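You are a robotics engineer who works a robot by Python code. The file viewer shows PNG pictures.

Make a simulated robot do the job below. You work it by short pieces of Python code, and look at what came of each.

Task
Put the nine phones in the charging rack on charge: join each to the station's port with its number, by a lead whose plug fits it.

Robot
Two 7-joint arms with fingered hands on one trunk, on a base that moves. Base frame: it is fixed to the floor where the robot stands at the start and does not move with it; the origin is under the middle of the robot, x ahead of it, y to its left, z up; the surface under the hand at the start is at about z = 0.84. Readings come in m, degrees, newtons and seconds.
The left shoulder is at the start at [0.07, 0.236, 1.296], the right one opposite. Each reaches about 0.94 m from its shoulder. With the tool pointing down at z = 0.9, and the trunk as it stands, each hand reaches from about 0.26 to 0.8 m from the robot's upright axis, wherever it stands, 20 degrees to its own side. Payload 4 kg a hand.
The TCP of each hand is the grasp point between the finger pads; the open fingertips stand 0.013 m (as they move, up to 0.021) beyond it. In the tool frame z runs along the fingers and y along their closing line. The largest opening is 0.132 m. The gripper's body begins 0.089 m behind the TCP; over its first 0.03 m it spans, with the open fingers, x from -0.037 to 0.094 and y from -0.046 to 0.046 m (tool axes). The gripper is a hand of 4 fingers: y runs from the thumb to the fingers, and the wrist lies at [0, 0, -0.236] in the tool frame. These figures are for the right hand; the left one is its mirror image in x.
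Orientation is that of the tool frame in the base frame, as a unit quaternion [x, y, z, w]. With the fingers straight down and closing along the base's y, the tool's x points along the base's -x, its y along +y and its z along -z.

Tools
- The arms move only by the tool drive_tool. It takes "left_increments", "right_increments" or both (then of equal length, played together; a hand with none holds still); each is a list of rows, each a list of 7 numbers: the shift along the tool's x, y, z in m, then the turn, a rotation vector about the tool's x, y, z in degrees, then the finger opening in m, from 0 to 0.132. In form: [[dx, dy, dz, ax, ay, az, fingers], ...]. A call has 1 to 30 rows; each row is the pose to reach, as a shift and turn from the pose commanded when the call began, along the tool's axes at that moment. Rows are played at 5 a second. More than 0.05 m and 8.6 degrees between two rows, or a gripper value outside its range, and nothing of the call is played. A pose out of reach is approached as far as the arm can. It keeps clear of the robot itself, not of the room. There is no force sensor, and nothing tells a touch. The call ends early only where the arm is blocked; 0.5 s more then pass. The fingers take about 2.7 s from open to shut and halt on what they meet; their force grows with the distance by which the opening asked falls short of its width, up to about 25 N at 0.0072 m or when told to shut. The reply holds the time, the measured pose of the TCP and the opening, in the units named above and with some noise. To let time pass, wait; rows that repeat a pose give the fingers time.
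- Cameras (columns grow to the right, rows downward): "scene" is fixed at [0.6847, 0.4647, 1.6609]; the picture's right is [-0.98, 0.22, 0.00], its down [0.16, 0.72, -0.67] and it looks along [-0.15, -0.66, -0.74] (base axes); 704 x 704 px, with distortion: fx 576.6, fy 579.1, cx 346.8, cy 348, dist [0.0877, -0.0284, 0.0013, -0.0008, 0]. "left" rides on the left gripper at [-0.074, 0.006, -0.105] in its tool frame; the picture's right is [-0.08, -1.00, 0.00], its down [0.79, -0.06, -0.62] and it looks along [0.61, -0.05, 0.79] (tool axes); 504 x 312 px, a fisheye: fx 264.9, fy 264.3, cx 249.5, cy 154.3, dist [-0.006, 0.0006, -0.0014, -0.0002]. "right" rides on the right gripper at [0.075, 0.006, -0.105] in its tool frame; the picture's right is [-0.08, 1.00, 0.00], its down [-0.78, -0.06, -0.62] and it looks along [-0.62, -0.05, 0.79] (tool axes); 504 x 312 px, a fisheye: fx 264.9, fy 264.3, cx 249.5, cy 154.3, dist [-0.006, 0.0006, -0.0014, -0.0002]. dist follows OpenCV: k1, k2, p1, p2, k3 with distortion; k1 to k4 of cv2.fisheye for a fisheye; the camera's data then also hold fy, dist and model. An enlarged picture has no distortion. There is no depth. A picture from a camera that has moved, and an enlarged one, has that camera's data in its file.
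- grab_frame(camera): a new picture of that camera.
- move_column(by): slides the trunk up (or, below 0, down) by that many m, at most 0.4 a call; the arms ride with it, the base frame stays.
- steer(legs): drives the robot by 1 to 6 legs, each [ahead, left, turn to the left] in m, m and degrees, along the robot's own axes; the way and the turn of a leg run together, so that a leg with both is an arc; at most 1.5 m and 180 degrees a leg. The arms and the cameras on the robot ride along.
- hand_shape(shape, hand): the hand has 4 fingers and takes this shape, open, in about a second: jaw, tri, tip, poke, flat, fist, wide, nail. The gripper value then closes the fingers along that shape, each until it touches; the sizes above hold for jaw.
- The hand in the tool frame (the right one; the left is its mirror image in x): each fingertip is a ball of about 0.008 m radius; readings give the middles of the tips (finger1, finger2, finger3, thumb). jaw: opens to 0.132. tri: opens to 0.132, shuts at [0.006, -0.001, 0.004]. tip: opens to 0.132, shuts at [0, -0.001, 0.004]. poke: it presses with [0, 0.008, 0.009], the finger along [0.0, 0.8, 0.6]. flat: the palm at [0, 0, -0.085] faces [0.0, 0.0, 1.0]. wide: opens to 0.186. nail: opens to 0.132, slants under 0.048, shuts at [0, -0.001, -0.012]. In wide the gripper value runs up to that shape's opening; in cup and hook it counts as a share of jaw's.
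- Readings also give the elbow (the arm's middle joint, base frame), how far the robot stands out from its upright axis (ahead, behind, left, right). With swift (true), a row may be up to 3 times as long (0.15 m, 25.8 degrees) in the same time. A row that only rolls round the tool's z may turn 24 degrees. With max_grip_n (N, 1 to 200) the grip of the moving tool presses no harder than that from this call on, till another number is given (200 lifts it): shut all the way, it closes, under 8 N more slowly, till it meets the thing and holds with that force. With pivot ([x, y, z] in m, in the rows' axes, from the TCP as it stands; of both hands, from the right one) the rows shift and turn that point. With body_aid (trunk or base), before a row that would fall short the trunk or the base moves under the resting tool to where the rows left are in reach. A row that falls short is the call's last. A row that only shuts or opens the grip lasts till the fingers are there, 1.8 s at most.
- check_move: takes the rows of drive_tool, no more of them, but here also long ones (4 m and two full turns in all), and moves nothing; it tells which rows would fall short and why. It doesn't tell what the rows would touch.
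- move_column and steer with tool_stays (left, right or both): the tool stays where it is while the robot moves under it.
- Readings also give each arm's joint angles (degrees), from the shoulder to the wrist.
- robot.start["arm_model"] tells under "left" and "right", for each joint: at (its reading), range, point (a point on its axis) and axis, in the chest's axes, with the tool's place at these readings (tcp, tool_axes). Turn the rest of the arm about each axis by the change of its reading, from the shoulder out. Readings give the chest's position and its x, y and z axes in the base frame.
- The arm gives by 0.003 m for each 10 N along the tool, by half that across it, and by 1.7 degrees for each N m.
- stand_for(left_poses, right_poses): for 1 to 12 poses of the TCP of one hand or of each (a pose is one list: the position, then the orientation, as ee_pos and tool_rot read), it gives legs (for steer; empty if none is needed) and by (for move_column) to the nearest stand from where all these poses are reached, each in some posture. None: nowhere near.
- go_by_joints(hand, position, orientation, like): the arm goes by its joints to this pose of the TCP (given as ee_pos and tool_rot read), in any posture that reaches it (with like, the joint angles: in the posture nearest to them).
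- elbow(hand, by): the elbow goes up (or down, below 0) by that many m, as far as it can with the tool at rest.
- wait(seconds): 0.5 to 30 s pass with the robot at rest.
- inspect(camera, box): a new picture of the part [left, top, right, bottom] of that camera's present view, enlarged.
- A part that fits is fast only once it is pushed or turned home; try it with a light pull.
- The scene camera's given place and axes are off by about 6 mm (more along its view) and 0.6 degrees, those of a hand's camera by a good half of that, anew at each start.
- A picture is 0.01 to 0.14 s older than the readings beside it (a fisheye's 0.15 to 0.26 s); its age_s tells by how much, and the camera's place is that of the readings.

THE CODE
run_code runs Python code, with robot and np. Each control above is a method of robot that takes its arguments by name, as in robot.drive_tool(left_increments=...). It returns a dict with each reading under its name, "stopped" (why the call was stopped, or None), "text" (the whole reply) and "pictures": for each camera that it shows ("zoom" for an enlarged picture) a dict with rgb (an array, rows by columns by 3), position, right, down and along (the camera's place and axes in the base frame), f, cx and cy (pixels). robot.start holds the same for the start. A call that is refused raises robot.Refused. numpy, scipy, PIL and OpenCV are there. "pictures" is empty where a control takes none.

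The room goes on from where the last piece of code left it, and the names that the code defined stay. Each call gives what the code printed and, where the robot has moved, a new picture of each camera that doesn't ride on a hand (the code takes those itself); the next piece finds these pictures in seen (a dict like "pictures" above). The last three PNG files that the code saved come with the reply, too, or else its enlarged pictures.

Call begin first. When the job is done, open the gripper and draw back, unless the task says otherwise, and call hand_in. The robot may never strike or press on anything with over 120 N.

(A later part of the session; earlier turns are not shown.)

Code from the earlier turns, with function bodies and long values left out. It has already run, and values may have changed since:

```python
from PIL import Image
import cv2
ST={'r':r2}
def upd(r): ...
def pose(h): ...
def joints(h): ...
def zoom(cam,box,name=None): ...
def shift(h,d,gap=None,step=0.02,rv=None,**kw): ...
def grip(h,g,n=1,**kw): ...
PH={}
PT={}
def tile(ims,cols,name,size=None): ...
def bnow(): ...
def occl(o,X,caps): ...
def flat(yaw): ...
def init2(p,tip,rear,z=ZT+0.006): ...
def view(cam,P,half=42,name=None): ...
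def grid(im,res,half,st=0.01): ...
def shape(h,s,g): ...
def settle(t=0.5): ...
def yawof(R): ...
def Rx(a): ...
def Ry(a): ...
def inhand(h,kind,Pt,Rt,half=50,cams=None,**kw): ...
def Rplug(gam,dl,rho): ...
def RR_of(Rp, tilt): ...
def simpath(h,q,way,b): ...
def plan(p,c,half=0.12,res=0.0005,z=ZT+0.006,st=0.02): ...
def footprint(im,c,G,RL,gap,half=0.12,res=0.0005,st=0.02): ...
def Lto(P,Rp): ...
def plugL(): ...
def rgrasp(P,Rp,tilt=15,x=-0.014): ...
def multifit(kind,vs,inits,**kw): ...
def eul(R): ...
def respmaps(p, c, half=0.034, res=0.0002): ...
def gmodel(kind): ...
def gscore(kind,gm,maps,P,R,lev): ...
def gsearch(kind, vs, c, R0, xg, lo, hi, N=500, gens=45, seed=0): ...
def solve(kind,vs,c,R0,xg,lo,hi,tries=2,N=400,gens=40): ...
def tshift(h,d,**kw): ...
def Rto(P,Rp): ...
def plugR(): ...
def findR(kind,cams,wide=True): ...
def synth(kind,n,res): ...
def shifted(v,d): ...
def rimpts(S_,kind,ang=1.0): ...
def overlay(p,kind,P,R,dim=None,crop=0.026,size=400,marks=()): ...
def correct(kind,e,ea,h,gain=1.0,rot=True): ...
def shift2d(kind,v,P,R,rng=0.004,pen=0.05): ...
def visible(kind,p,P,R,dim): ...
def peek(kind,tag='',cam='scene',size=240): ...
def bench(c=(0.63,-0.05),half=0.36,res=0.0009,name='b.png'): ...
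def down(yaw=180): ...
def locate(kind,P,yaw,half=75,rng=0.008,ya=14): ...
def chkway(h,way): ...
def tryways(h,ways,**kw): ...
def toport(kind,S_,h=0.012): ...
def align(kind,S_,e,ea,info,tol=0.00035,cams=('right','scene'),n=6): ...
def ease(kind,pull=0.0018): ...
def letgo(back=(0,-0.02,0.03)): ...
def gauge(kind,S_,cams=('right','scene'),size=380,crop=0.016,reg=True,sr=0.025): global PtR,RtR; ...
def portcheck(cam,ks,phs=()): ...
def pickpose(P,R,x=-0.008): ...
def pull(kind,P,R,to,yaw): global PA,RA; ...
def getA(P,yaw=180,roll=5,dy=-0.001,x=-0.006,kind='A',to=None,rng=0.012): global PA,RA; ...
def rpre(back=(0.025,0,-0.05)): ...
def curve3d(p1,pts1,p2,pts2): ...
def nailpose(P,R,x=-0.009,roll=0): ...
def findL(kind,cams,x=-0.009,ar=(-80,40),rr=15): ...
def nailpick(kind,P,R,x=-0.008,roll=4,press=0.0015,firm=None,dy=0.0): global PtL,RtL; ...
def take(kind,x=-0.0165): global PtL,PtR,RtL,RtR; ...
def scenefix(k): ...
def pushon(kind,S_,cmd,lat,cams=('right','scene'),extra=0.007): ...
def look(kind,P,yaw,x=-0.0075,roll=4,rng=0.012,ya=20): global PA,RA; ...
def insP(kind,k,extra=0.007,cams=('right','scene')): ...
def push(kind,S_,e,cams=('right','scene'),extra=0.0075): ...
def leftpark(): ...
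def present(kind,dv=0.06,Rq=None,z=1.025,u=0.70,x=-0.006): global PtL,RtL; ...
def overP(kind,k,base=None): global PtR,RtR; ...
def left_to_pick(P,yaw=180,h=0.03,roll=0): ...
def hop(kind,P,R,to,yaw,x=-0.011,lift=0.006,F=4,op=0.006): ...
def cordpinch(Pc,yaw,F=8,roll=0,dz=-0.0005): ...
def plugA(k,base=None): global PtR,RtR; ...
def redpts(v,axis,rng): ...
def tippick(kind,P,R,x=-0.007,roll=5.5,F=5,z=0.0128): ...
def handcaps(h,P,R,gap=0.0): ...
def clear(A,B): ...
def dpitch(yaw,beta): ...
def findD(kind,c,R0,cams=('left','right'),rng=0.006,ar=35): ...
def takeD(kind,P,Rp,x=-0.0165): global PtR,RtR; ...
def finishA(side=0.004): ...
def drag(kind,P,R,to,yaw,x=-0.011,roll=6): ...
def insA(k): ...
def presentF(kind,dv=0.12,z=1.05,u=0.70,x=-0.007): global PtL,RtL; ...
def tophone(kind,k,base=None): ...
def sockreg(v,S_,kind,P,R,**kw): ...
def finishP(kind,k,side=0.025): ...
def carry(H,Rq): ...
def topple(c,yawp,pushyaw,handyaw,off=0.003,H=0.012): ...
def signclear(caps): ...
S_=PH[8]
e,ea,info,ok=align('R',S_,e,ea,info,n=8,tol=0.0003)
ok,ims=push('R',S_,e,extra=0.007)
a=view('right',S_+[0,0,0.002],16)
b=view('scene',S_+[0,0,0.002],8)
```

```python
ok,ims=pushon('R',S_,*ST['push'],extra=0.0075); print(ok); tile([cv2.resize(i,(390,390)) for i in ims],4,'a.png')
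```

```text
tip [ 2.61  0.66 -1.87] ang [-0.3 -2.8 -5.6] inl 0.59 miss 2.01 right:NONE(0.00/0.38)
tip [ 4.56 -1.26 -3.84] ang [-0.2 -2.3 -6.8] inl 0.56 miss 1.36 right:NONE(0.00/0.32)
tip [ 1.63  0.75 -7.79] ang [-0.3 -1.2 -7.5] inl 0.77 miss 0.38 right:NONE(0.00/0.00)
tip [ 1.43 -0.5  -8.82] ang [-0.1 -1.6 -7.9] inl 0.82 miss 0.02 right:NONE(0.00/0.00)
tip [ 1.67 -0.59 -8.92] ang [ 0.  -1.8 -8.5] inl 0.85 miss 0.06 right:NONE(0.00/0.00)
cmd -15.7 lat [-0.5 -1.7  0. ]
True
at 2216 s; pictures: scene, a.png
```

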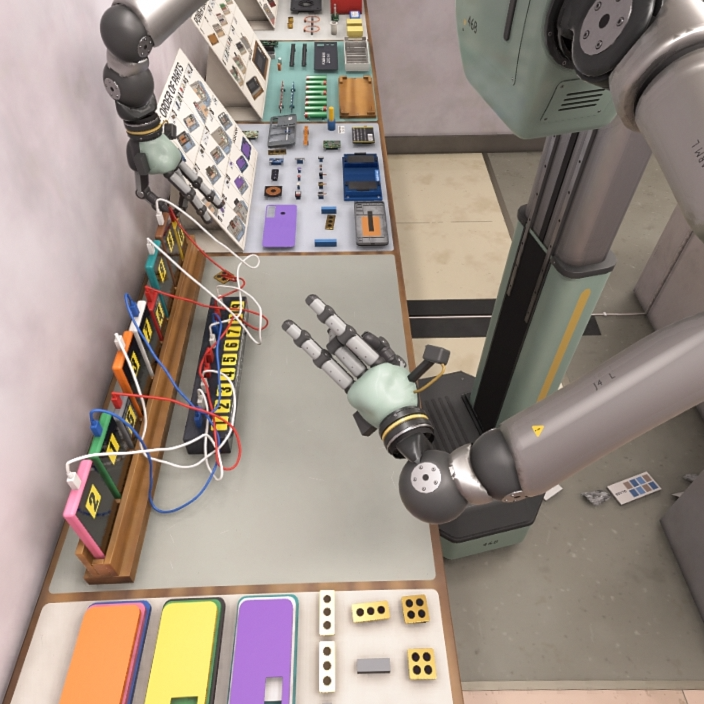

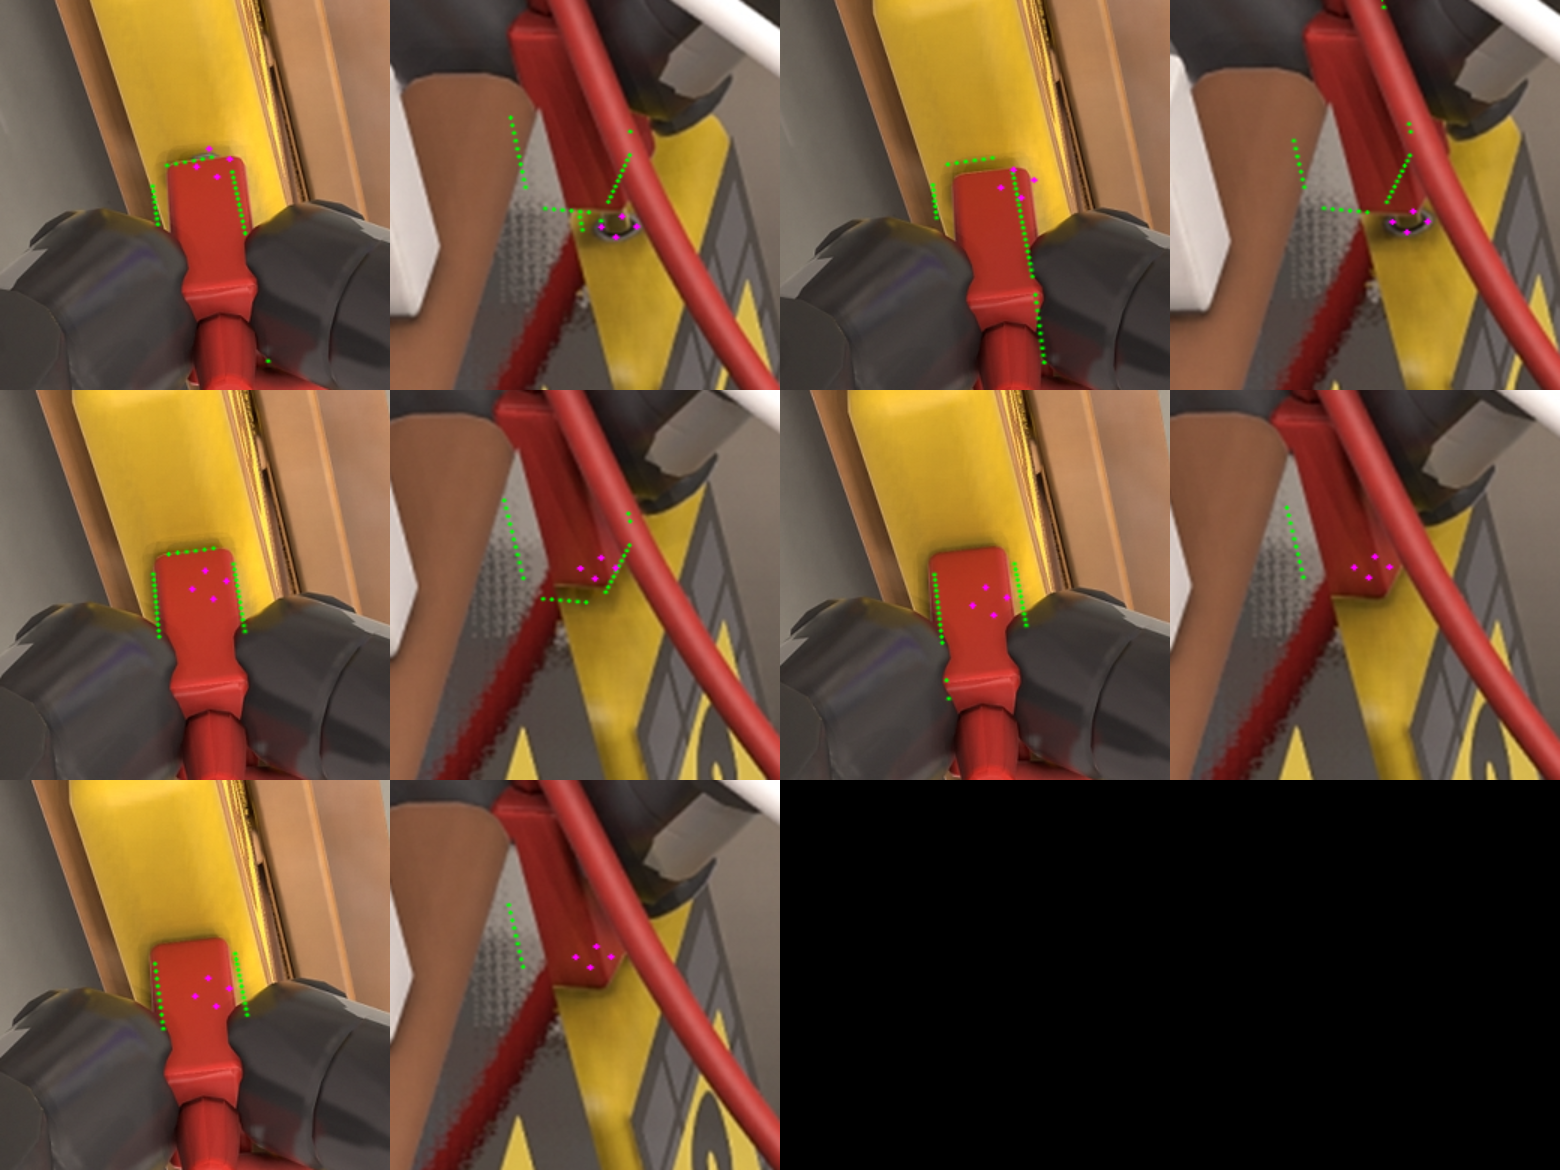

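```python
ims=finishP('R',8,side=0.005); tile(ims,2,'a.png',size=(500,500)); leftpark()
z=zoom('scene',[40,180,400,540]); Image.fromarray(z['rgb']).save('b.png')
```

```text
at 2226 s; pictures: scene, a.png, b.png
```

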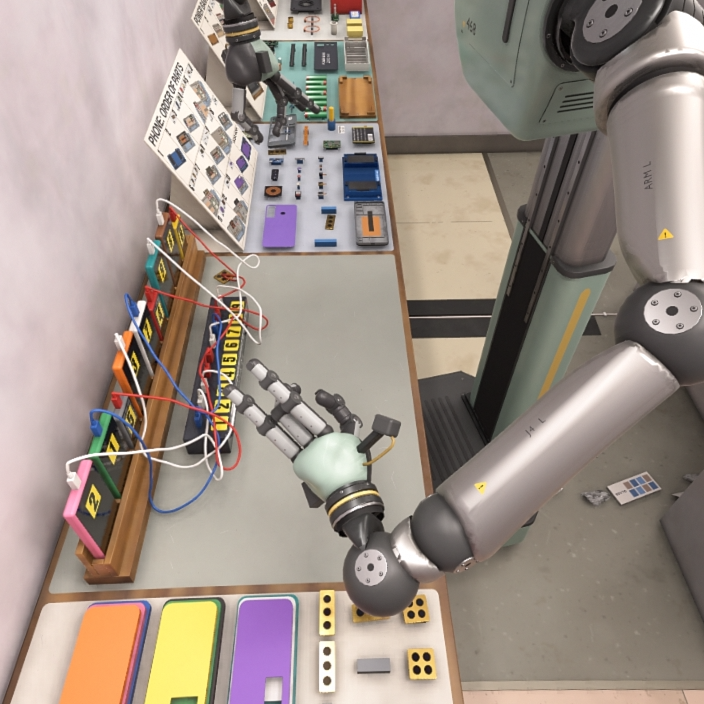

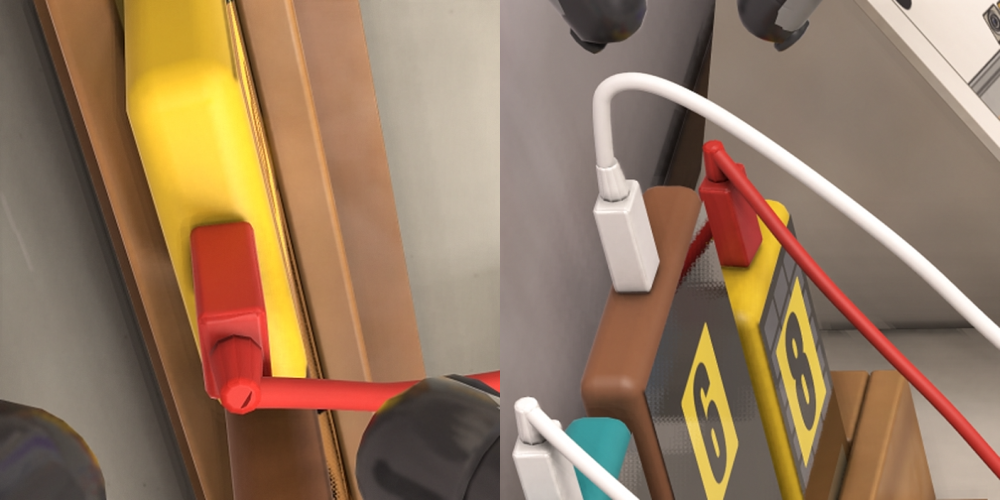

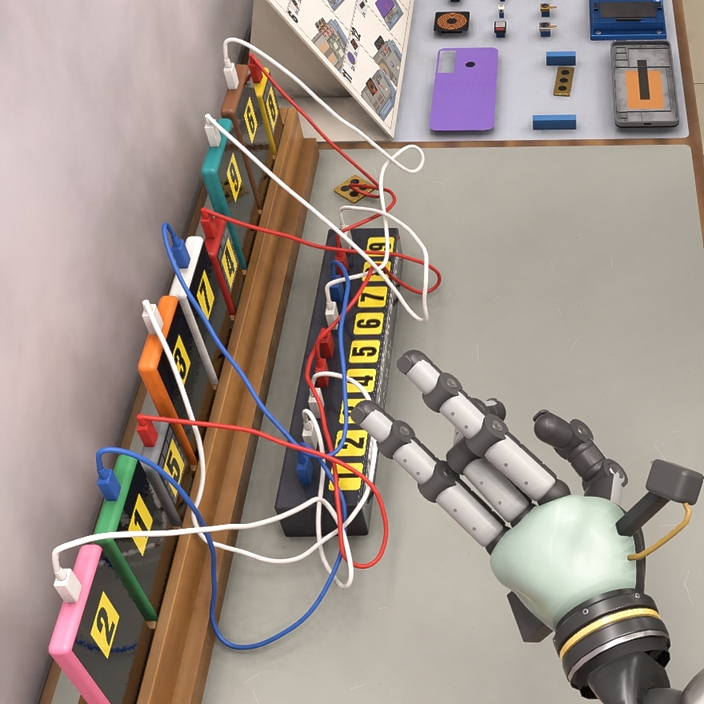

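```python
for h in ('left','right'):
    print(h, pose(h))
print({k:np.round(PH[k],3) for k in PH})
print({k:np.round(PT[k],3) for k in PT})
r=robot.grab_frame(camera='scene')
from PIL import Image
Image.fromarray(r['pictures']['scene']['rgb']).save('s.png')
```

```text
left (array([0.618 , 0.1596, 1.0988]), array([[ 0.6584,  0.6632,  0.356 ],
       [ 0.1923,  0.3091, -0.9314],
       [-0.7277,  0.6817,  0.076 ]]))
right (array([ 0.7108, -0.4211,  1.1244]), array([[ 0.6215, -0.7653, -0.1676],
       [-0.7394, -0.6437,  0.1973],
       [-0.2589,  0.0013, -0.9659]]))
{2: array([0.893, 0.25 , 1.025]), 1: array([0.894, 0.168, 1.013]), 5: array([0.896, 0.099, 0.981]), 3: array([0.897, 0.028, 1.025]), 7: array([ 0.898, -0.054,  1.013]), 4: array([ 0.899, -0.124,  0.981]), 9: array([ 0.9  , -0.195,  1.025]), 6: array([ 0.902, -0.279,  1.025]), 8: array([ 0.903, -0.35 ,  0.981])}
{1: array([0.804, 0.066, 0.886]), 2: array([0.804, 0.032, 0.886]), 3: array([ 0.805, -0.002,  0.886]), 4: array([ 0.805, -0.036,  0.886]), 5: array([ 0.806, -0.07 ,  0.886]), 6: array([ 0.807, -0.104,  0.886]), 7: array([ 0.807, -0.138,  0.886]), 8: array([ 0.808, -0.172,  0.886]), 9: array([ 0.808, -0.206,  0.886])}
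at 2226 s; pictures: s.png
```

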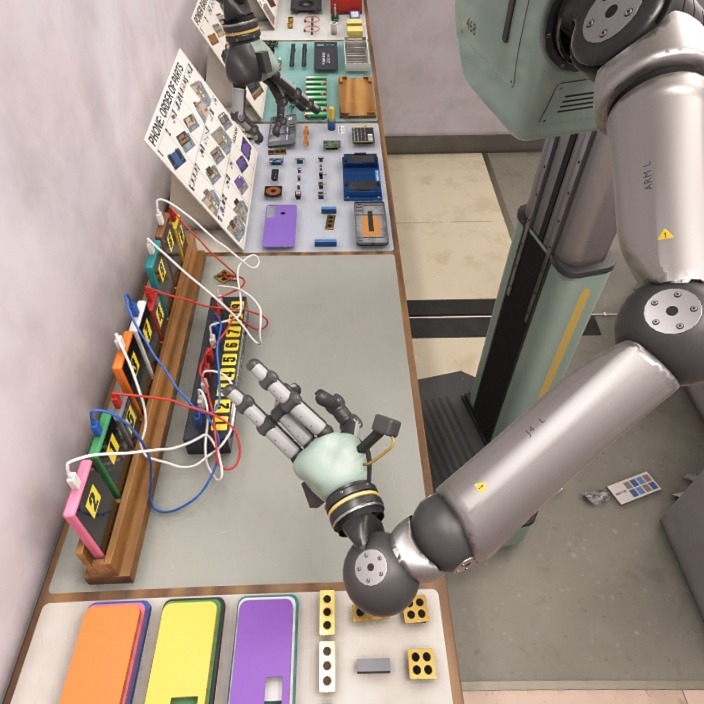

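```python
P0,R0=pose('left')
tryways('left',[[([0.54,0.26,1.12],R0)],[([0.56,0.22,1.12],R0)]])
print(pose('left')[0], joints('left'))
ims=[]
for k in range(1,10):
    z=view('scene',PH[k]+np.array([0,0,0.008]),25)
    im=np.ascontiguousarray(z['rgb']).copy()
    im=cv2.resize(im,(400,400),interpolation=cv2.INTER_AREA)
    cv2.putText(im,'ph%d'%k,(8,30),cv2.FONT_HERSHEY_SIMPLEX,1,(0,0,0),2)
    ims.append(im)
tile(ims,3,'a.png')
ims=[]
for k in range(1,10):
    z=view('scene',PT[k]+np.array([0,0,0.008]),25)
    im=np.ascontiguousarray(z['rgb']).copy()
    im=cv2.resize(im,(400,400),interpolation=cv2.INTER_AREA)
    cv2.putText(im,'pt%d'%k,(8,30),cv2.FONT_HERSHEY_SIMPLEX,1,(255,255,0),2)
    ims.append(im)
tile(ims,3,'b.png')
```

```text
[0.5421 0.2626 1.1192] [ 31.4  67.3 -59.5  42.5  10.3 114.  115.4]
at 2227 s; pictures: scene, a.png, b.png
```

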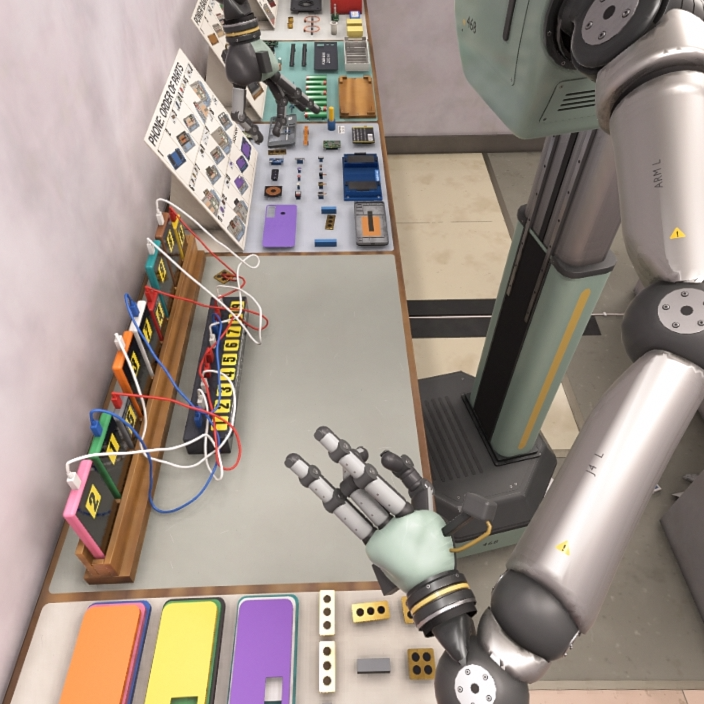

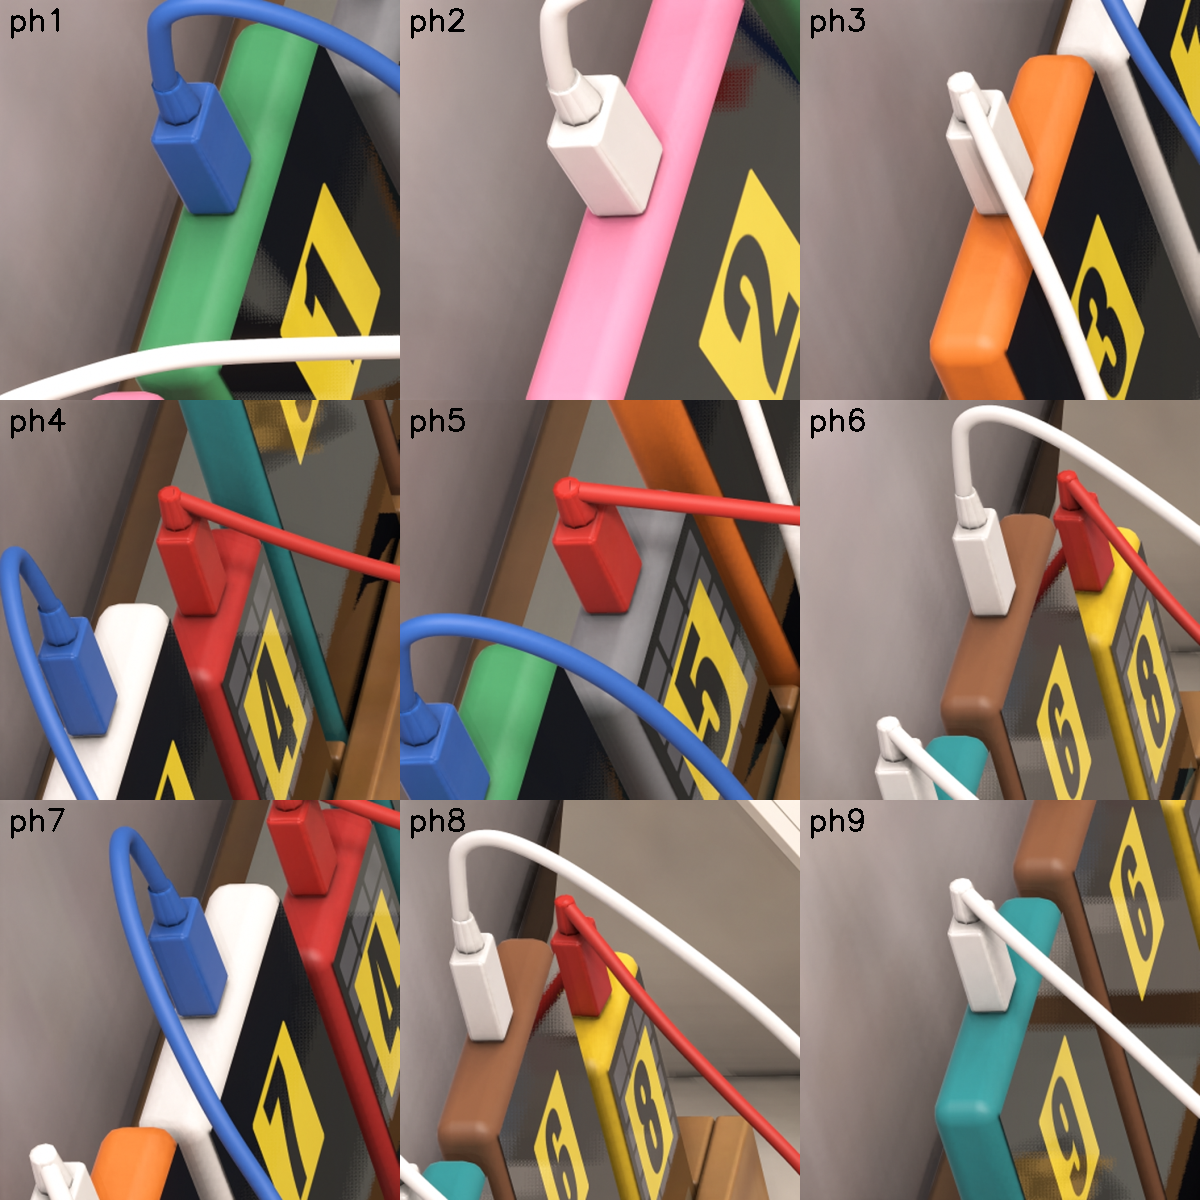

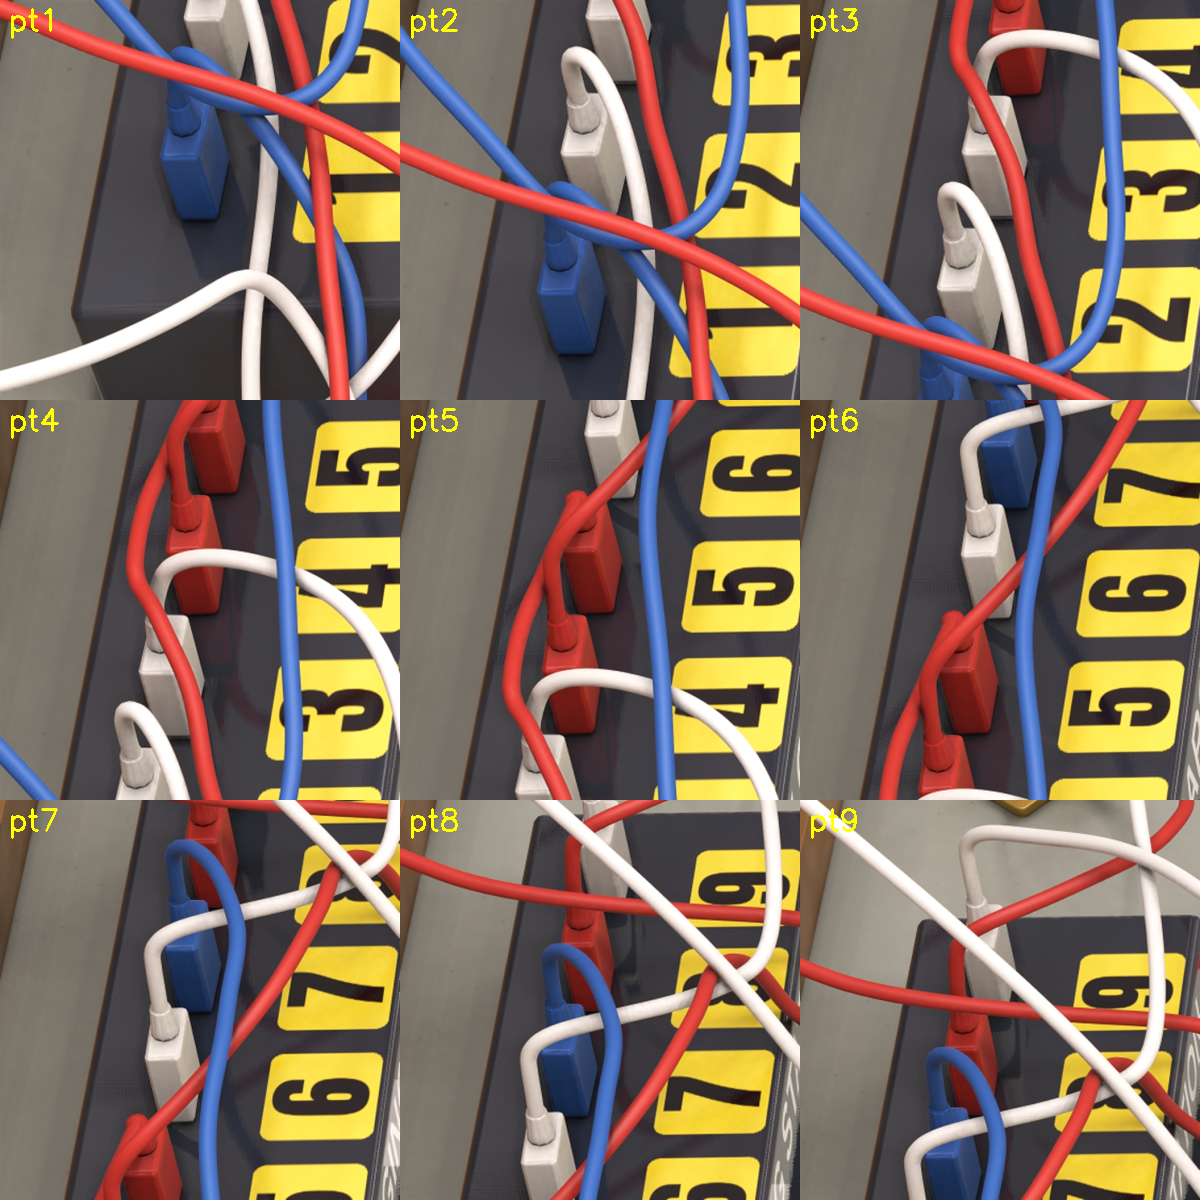

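```python
z=zoom('scene',[50,170,330,590],'a.png')
r=robot.grab_frame(camera='left')
Image.fromarray(r['pictures']['left']['rgb']).resize((1008,624)).save('b.png')
z=view('left',PT[5]+np.array([0,0,0.01]),70,'c.png')
```

```text
at 2227 s; pictures: a.png, b.png, c.png
```

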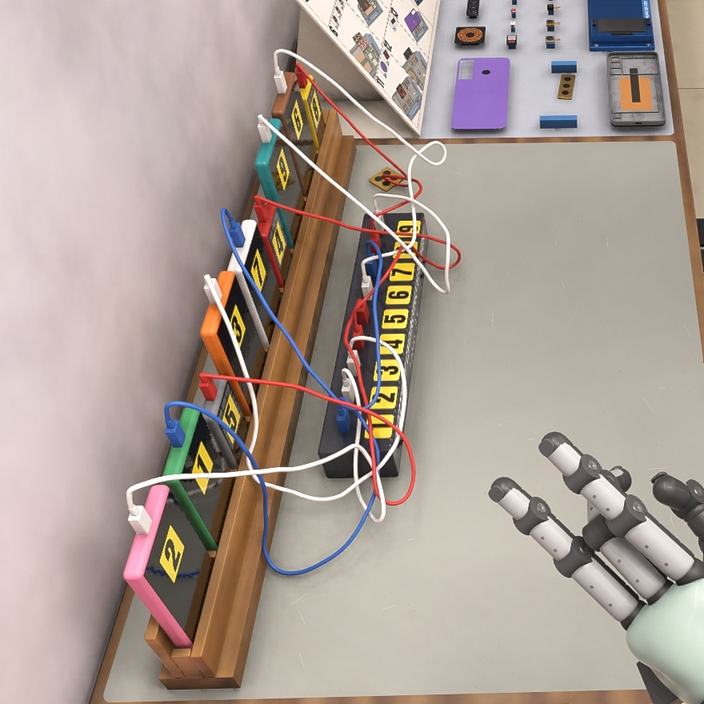

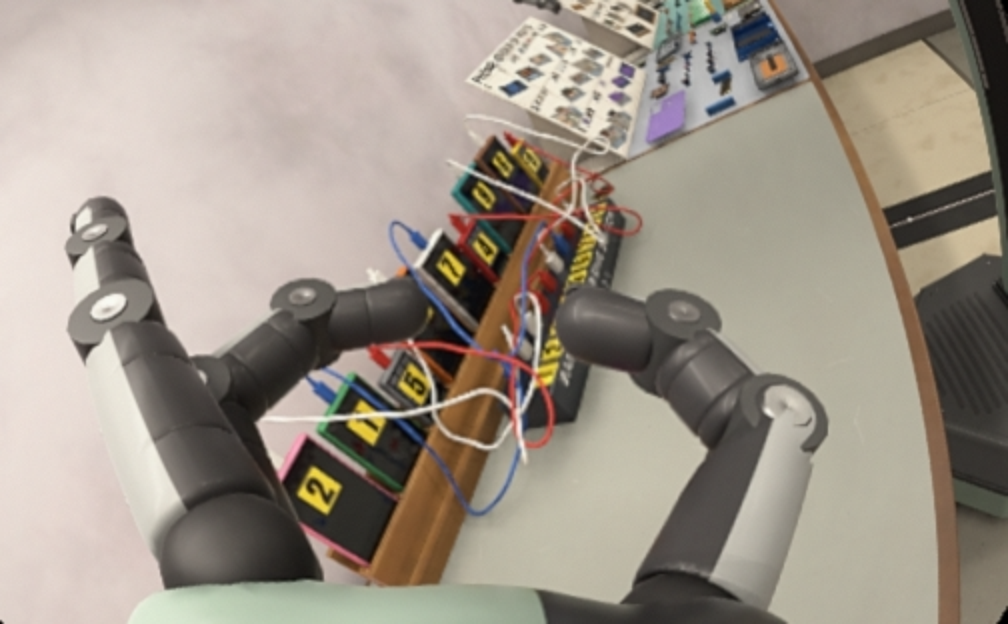

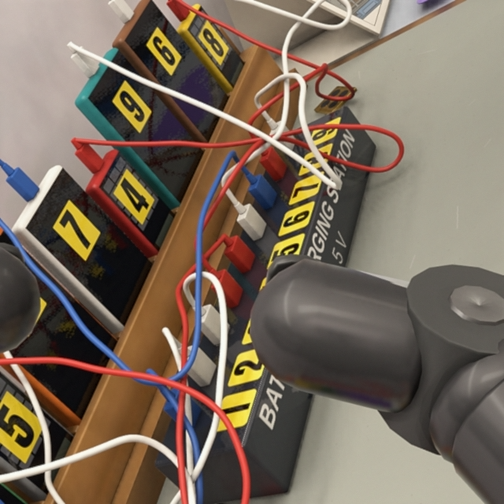

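```python
shift('right',[-0.10,0.0,0.03],step=0.03)
grip('left',0.10,3); grip('right',0.09,3)
print(pose('right')[0])
ims=[]
for k in range(1,10):
    z=view('left',PT[k]+np.array([0,0,0.008]),22)
    if z is None: continue
    im=np.ascontiguousarray(z['rgb']).copy()
    im=cv2.resize(im,(400,400),interpolation=cv2.INTER_AREA)
    cv2.putText(im,'pt%d'%k,(8,30),cv2.FONT_HERSHEY_SIMPLEX,1,(255,255,0),2)
    ims.append(im)
tile(ims,3,'b.png')
```

```text
[ 0.61   -0.4205  1.1554]
at 2233 s; pictures: scene, b.png
```

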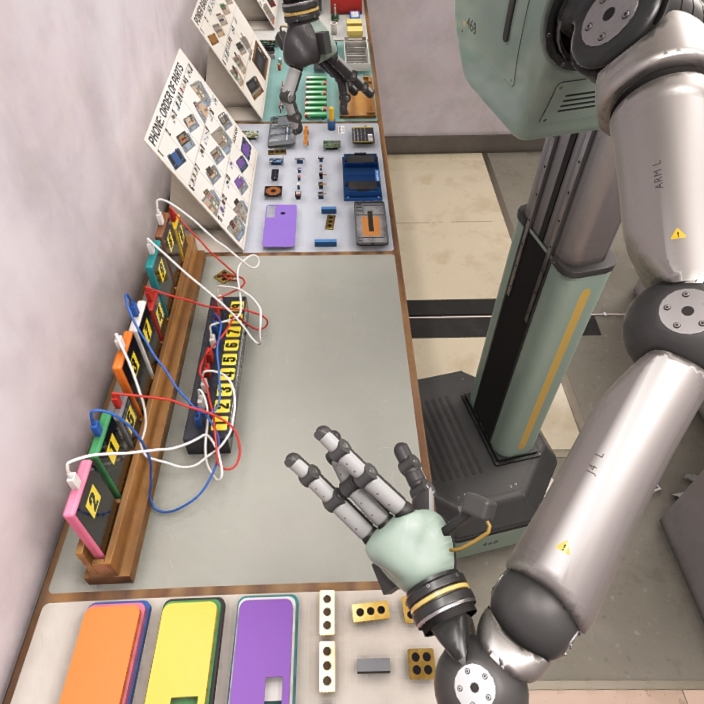

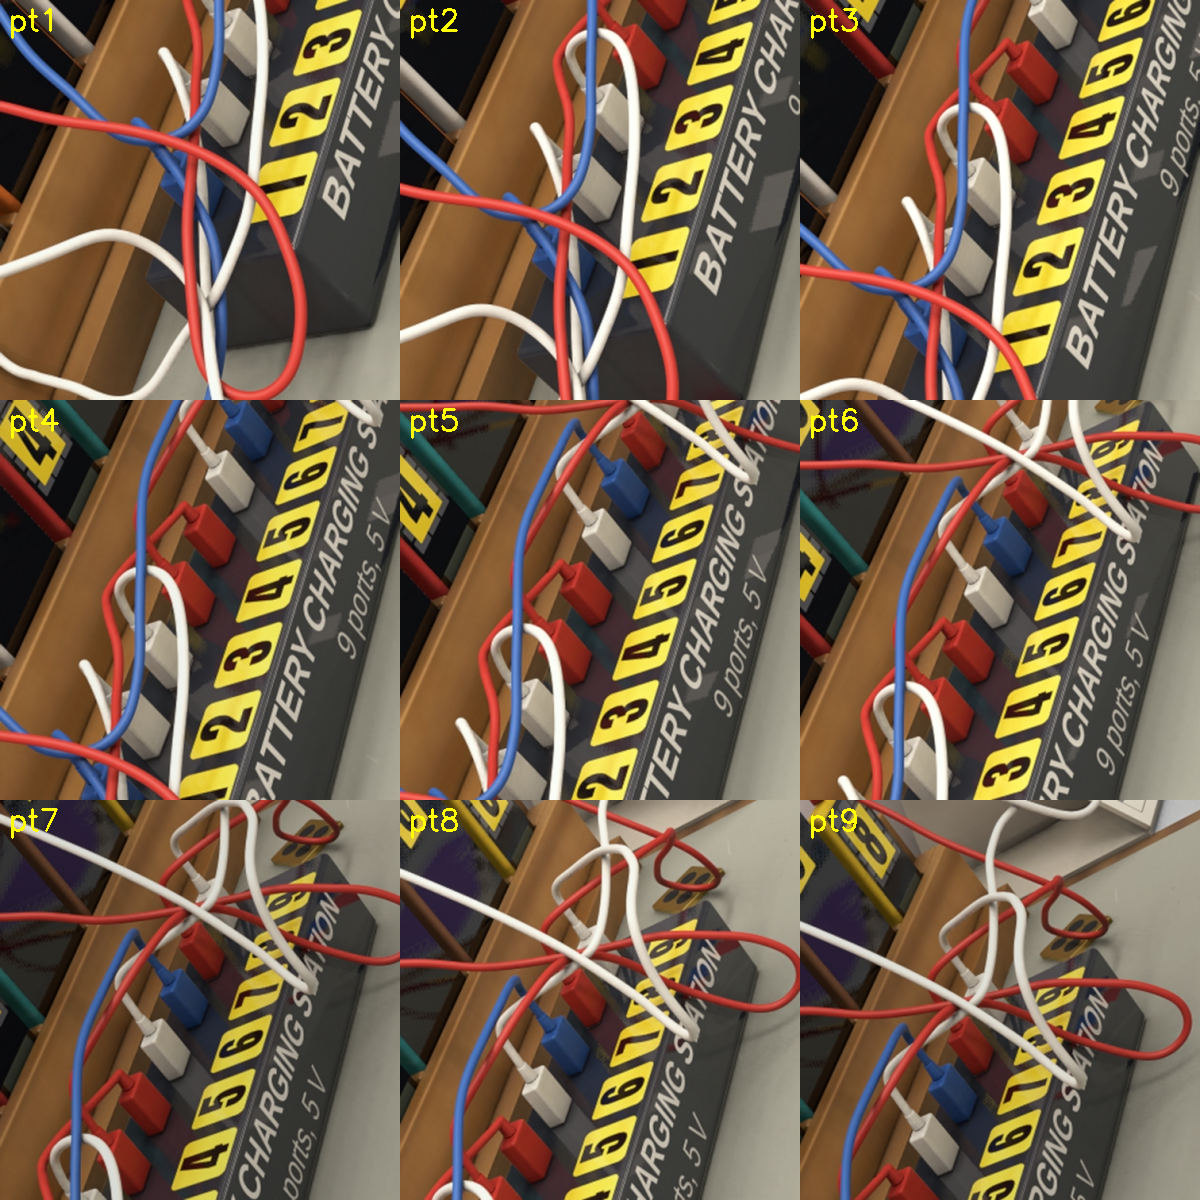

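```python
a=robot.grab_frame(camera='scene')['pictures']['scene']['rgb'].astype(int)
upd(robot.wait(seconds=5))
b=robot.grab_frame(camera='scene')['pictures']['scene']['rgb'].astype(int)
d=np.abs(cv2.GaussianBlur(a.astype(np.float32),(3,3),0)-cv2.GaussianBlur(b.astype(np.float32),(3,3),0)).max(2)
print('changed px in work area',(d[180:590,50:300]>30).sum())
ims=[]
for cam,half in (('scene',12),('right',20),('left',10)):
    try:
        z=view(cam,PT[9]+np.array([0,0,0.008]),half)
    except Exception as e:
        print(cam,e); z=None
    if z is None: print(cam,'none'); continue
    ims.append(cv2.resize(np.ascontiguousarray(z['rgb']),(500,500),interpolation=cv2.INTER_AREA))
tile(ims,len(ims),'a.png')
z=view('scene',np.array([0.82,-0.345,0.845]),28,'b.png')
```

```text
changed px in work area 0
at 2238 s; pictures: scene, a.png, b.png
```

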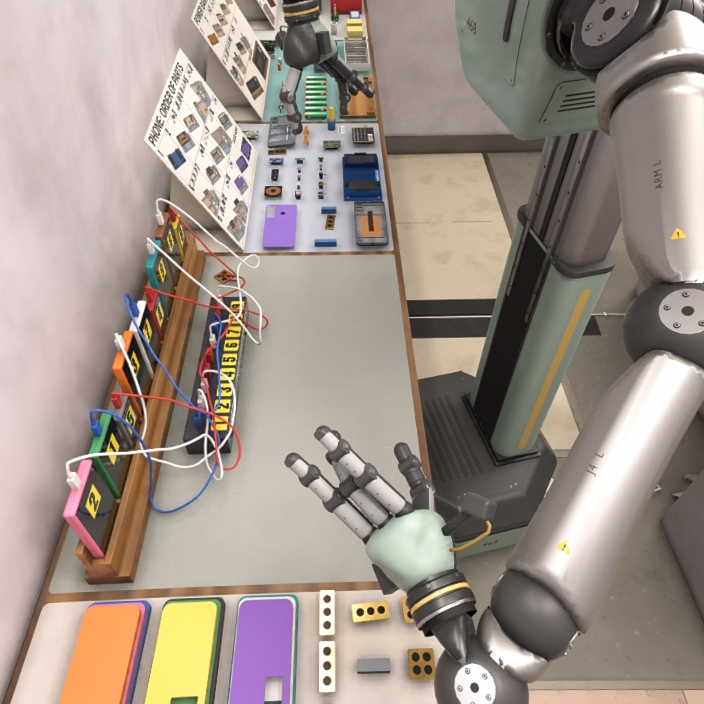

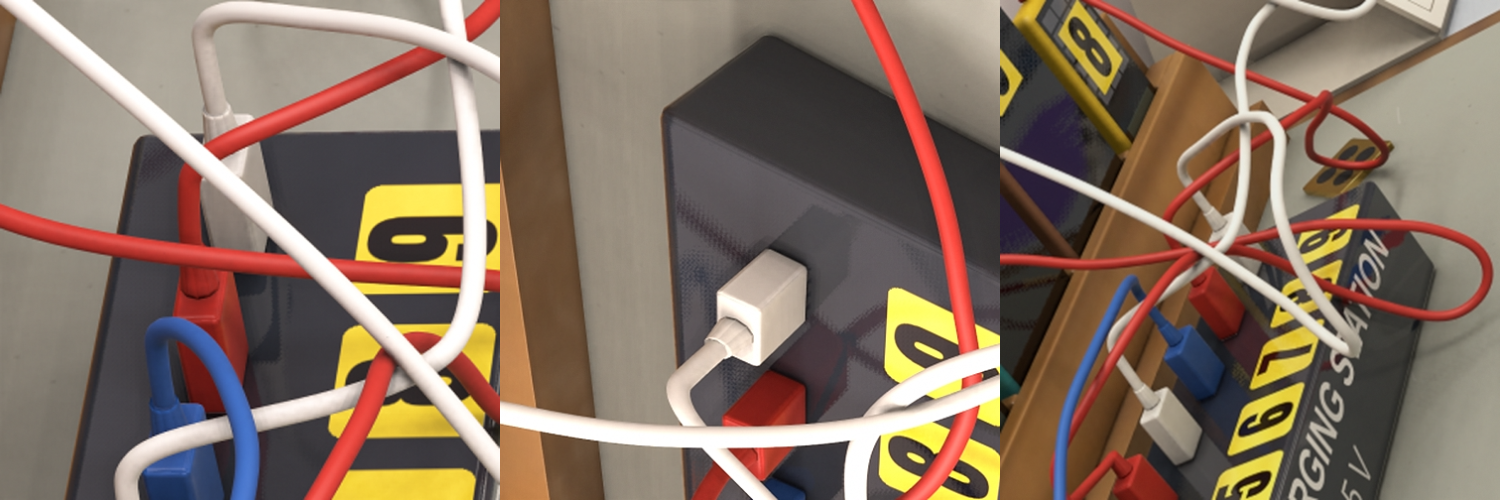

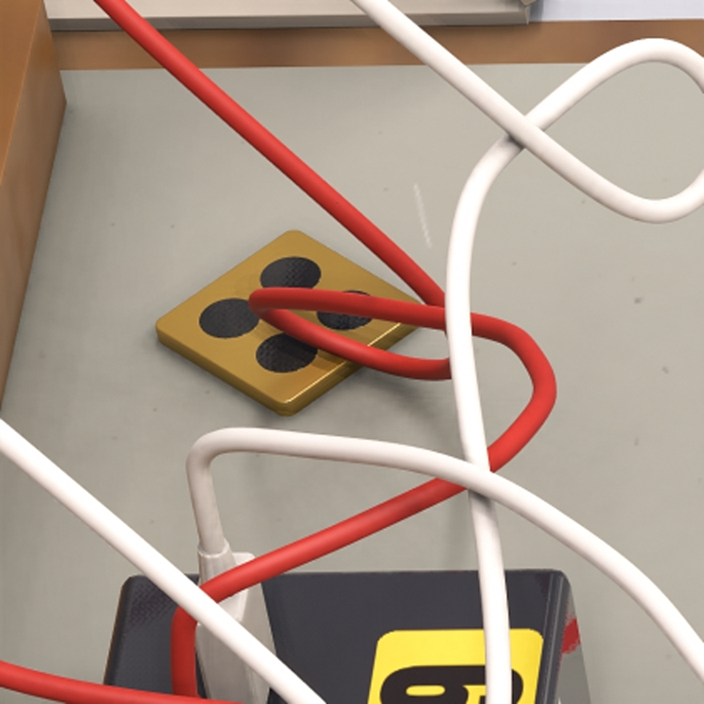

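```python
s0=robot.start['pictures']['scene']['rgb']
s1=robot.grab_frame(camera='scene')['pictures']['scene']['rgb']
Image.fromarray(np.hstack([s0,s1])).save('a.png')
def crop(s,b,k): 
    return cv2.resize(np.ascontiguousarray(s[b[1]:b[3],b[0]:b[2]]),None,fx=k,fy=k,interpolation=cv2.INTER_CUBIC)
Image.fromarray(np.hstack([crop(s0,[180,230,280,330],6),crop(s1,[180,230,280,330],6)])).save('b.png')
```

```text
at 2238 s; pictures: a.png, b.png
```

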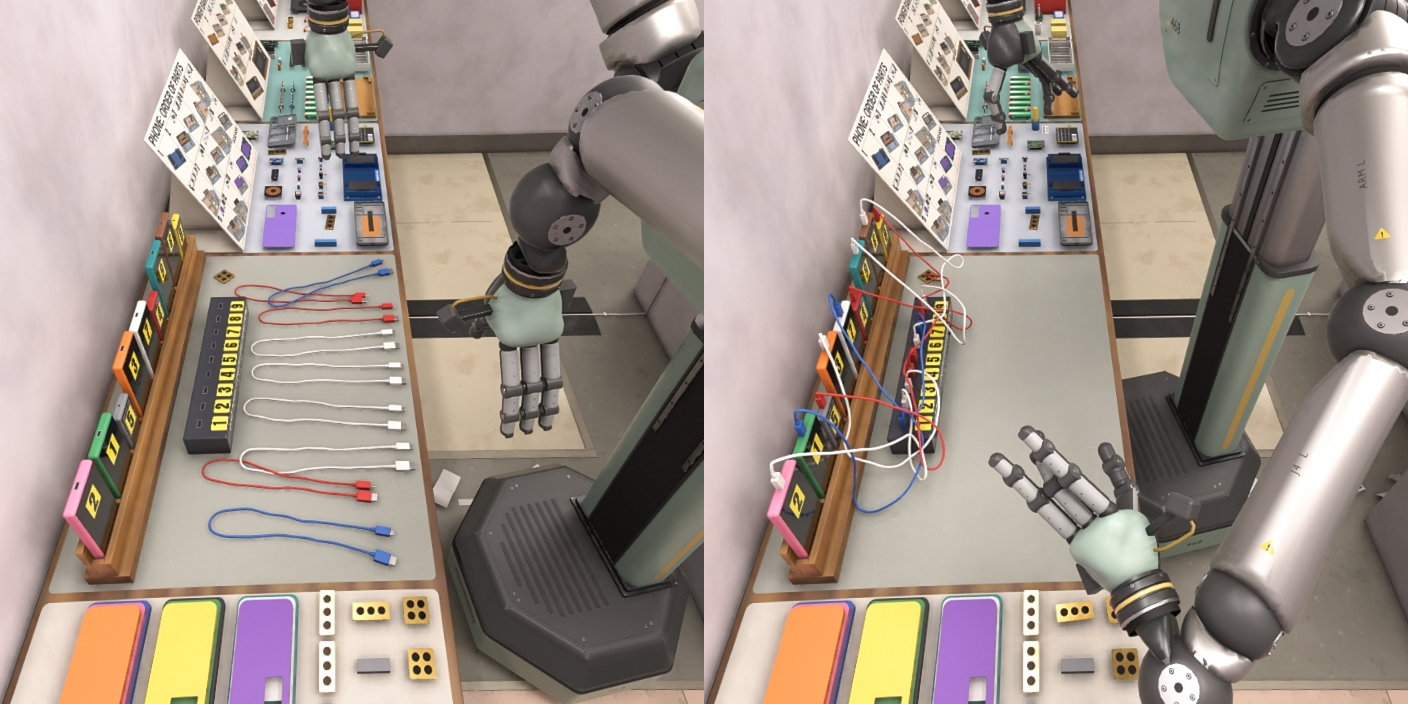

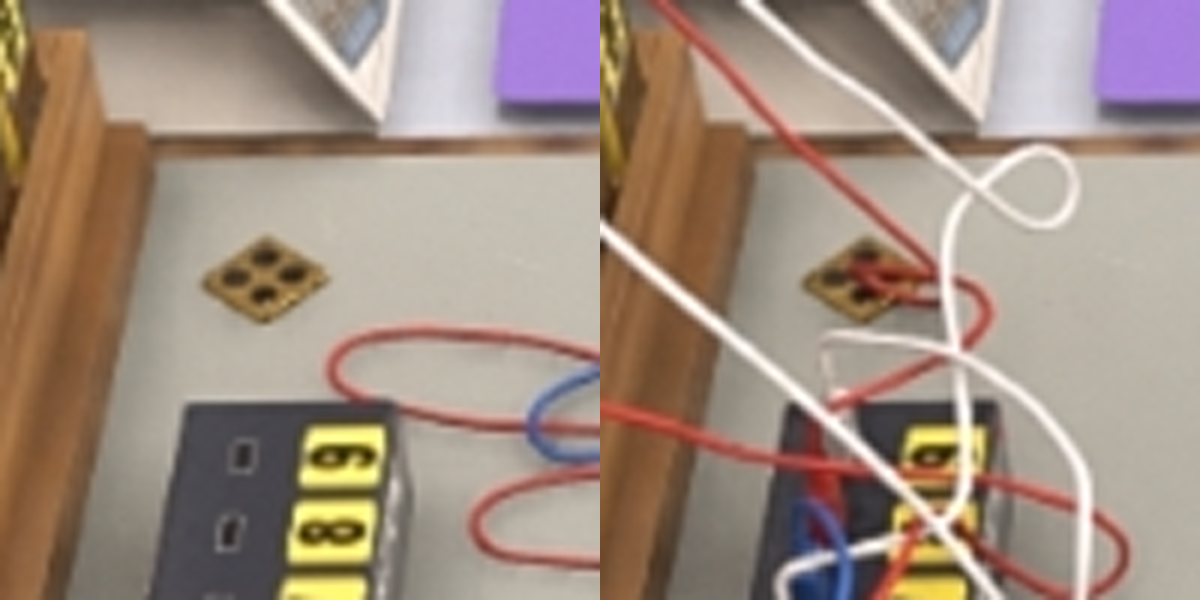

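Request:
hand_in()

```text
Handed in.
```

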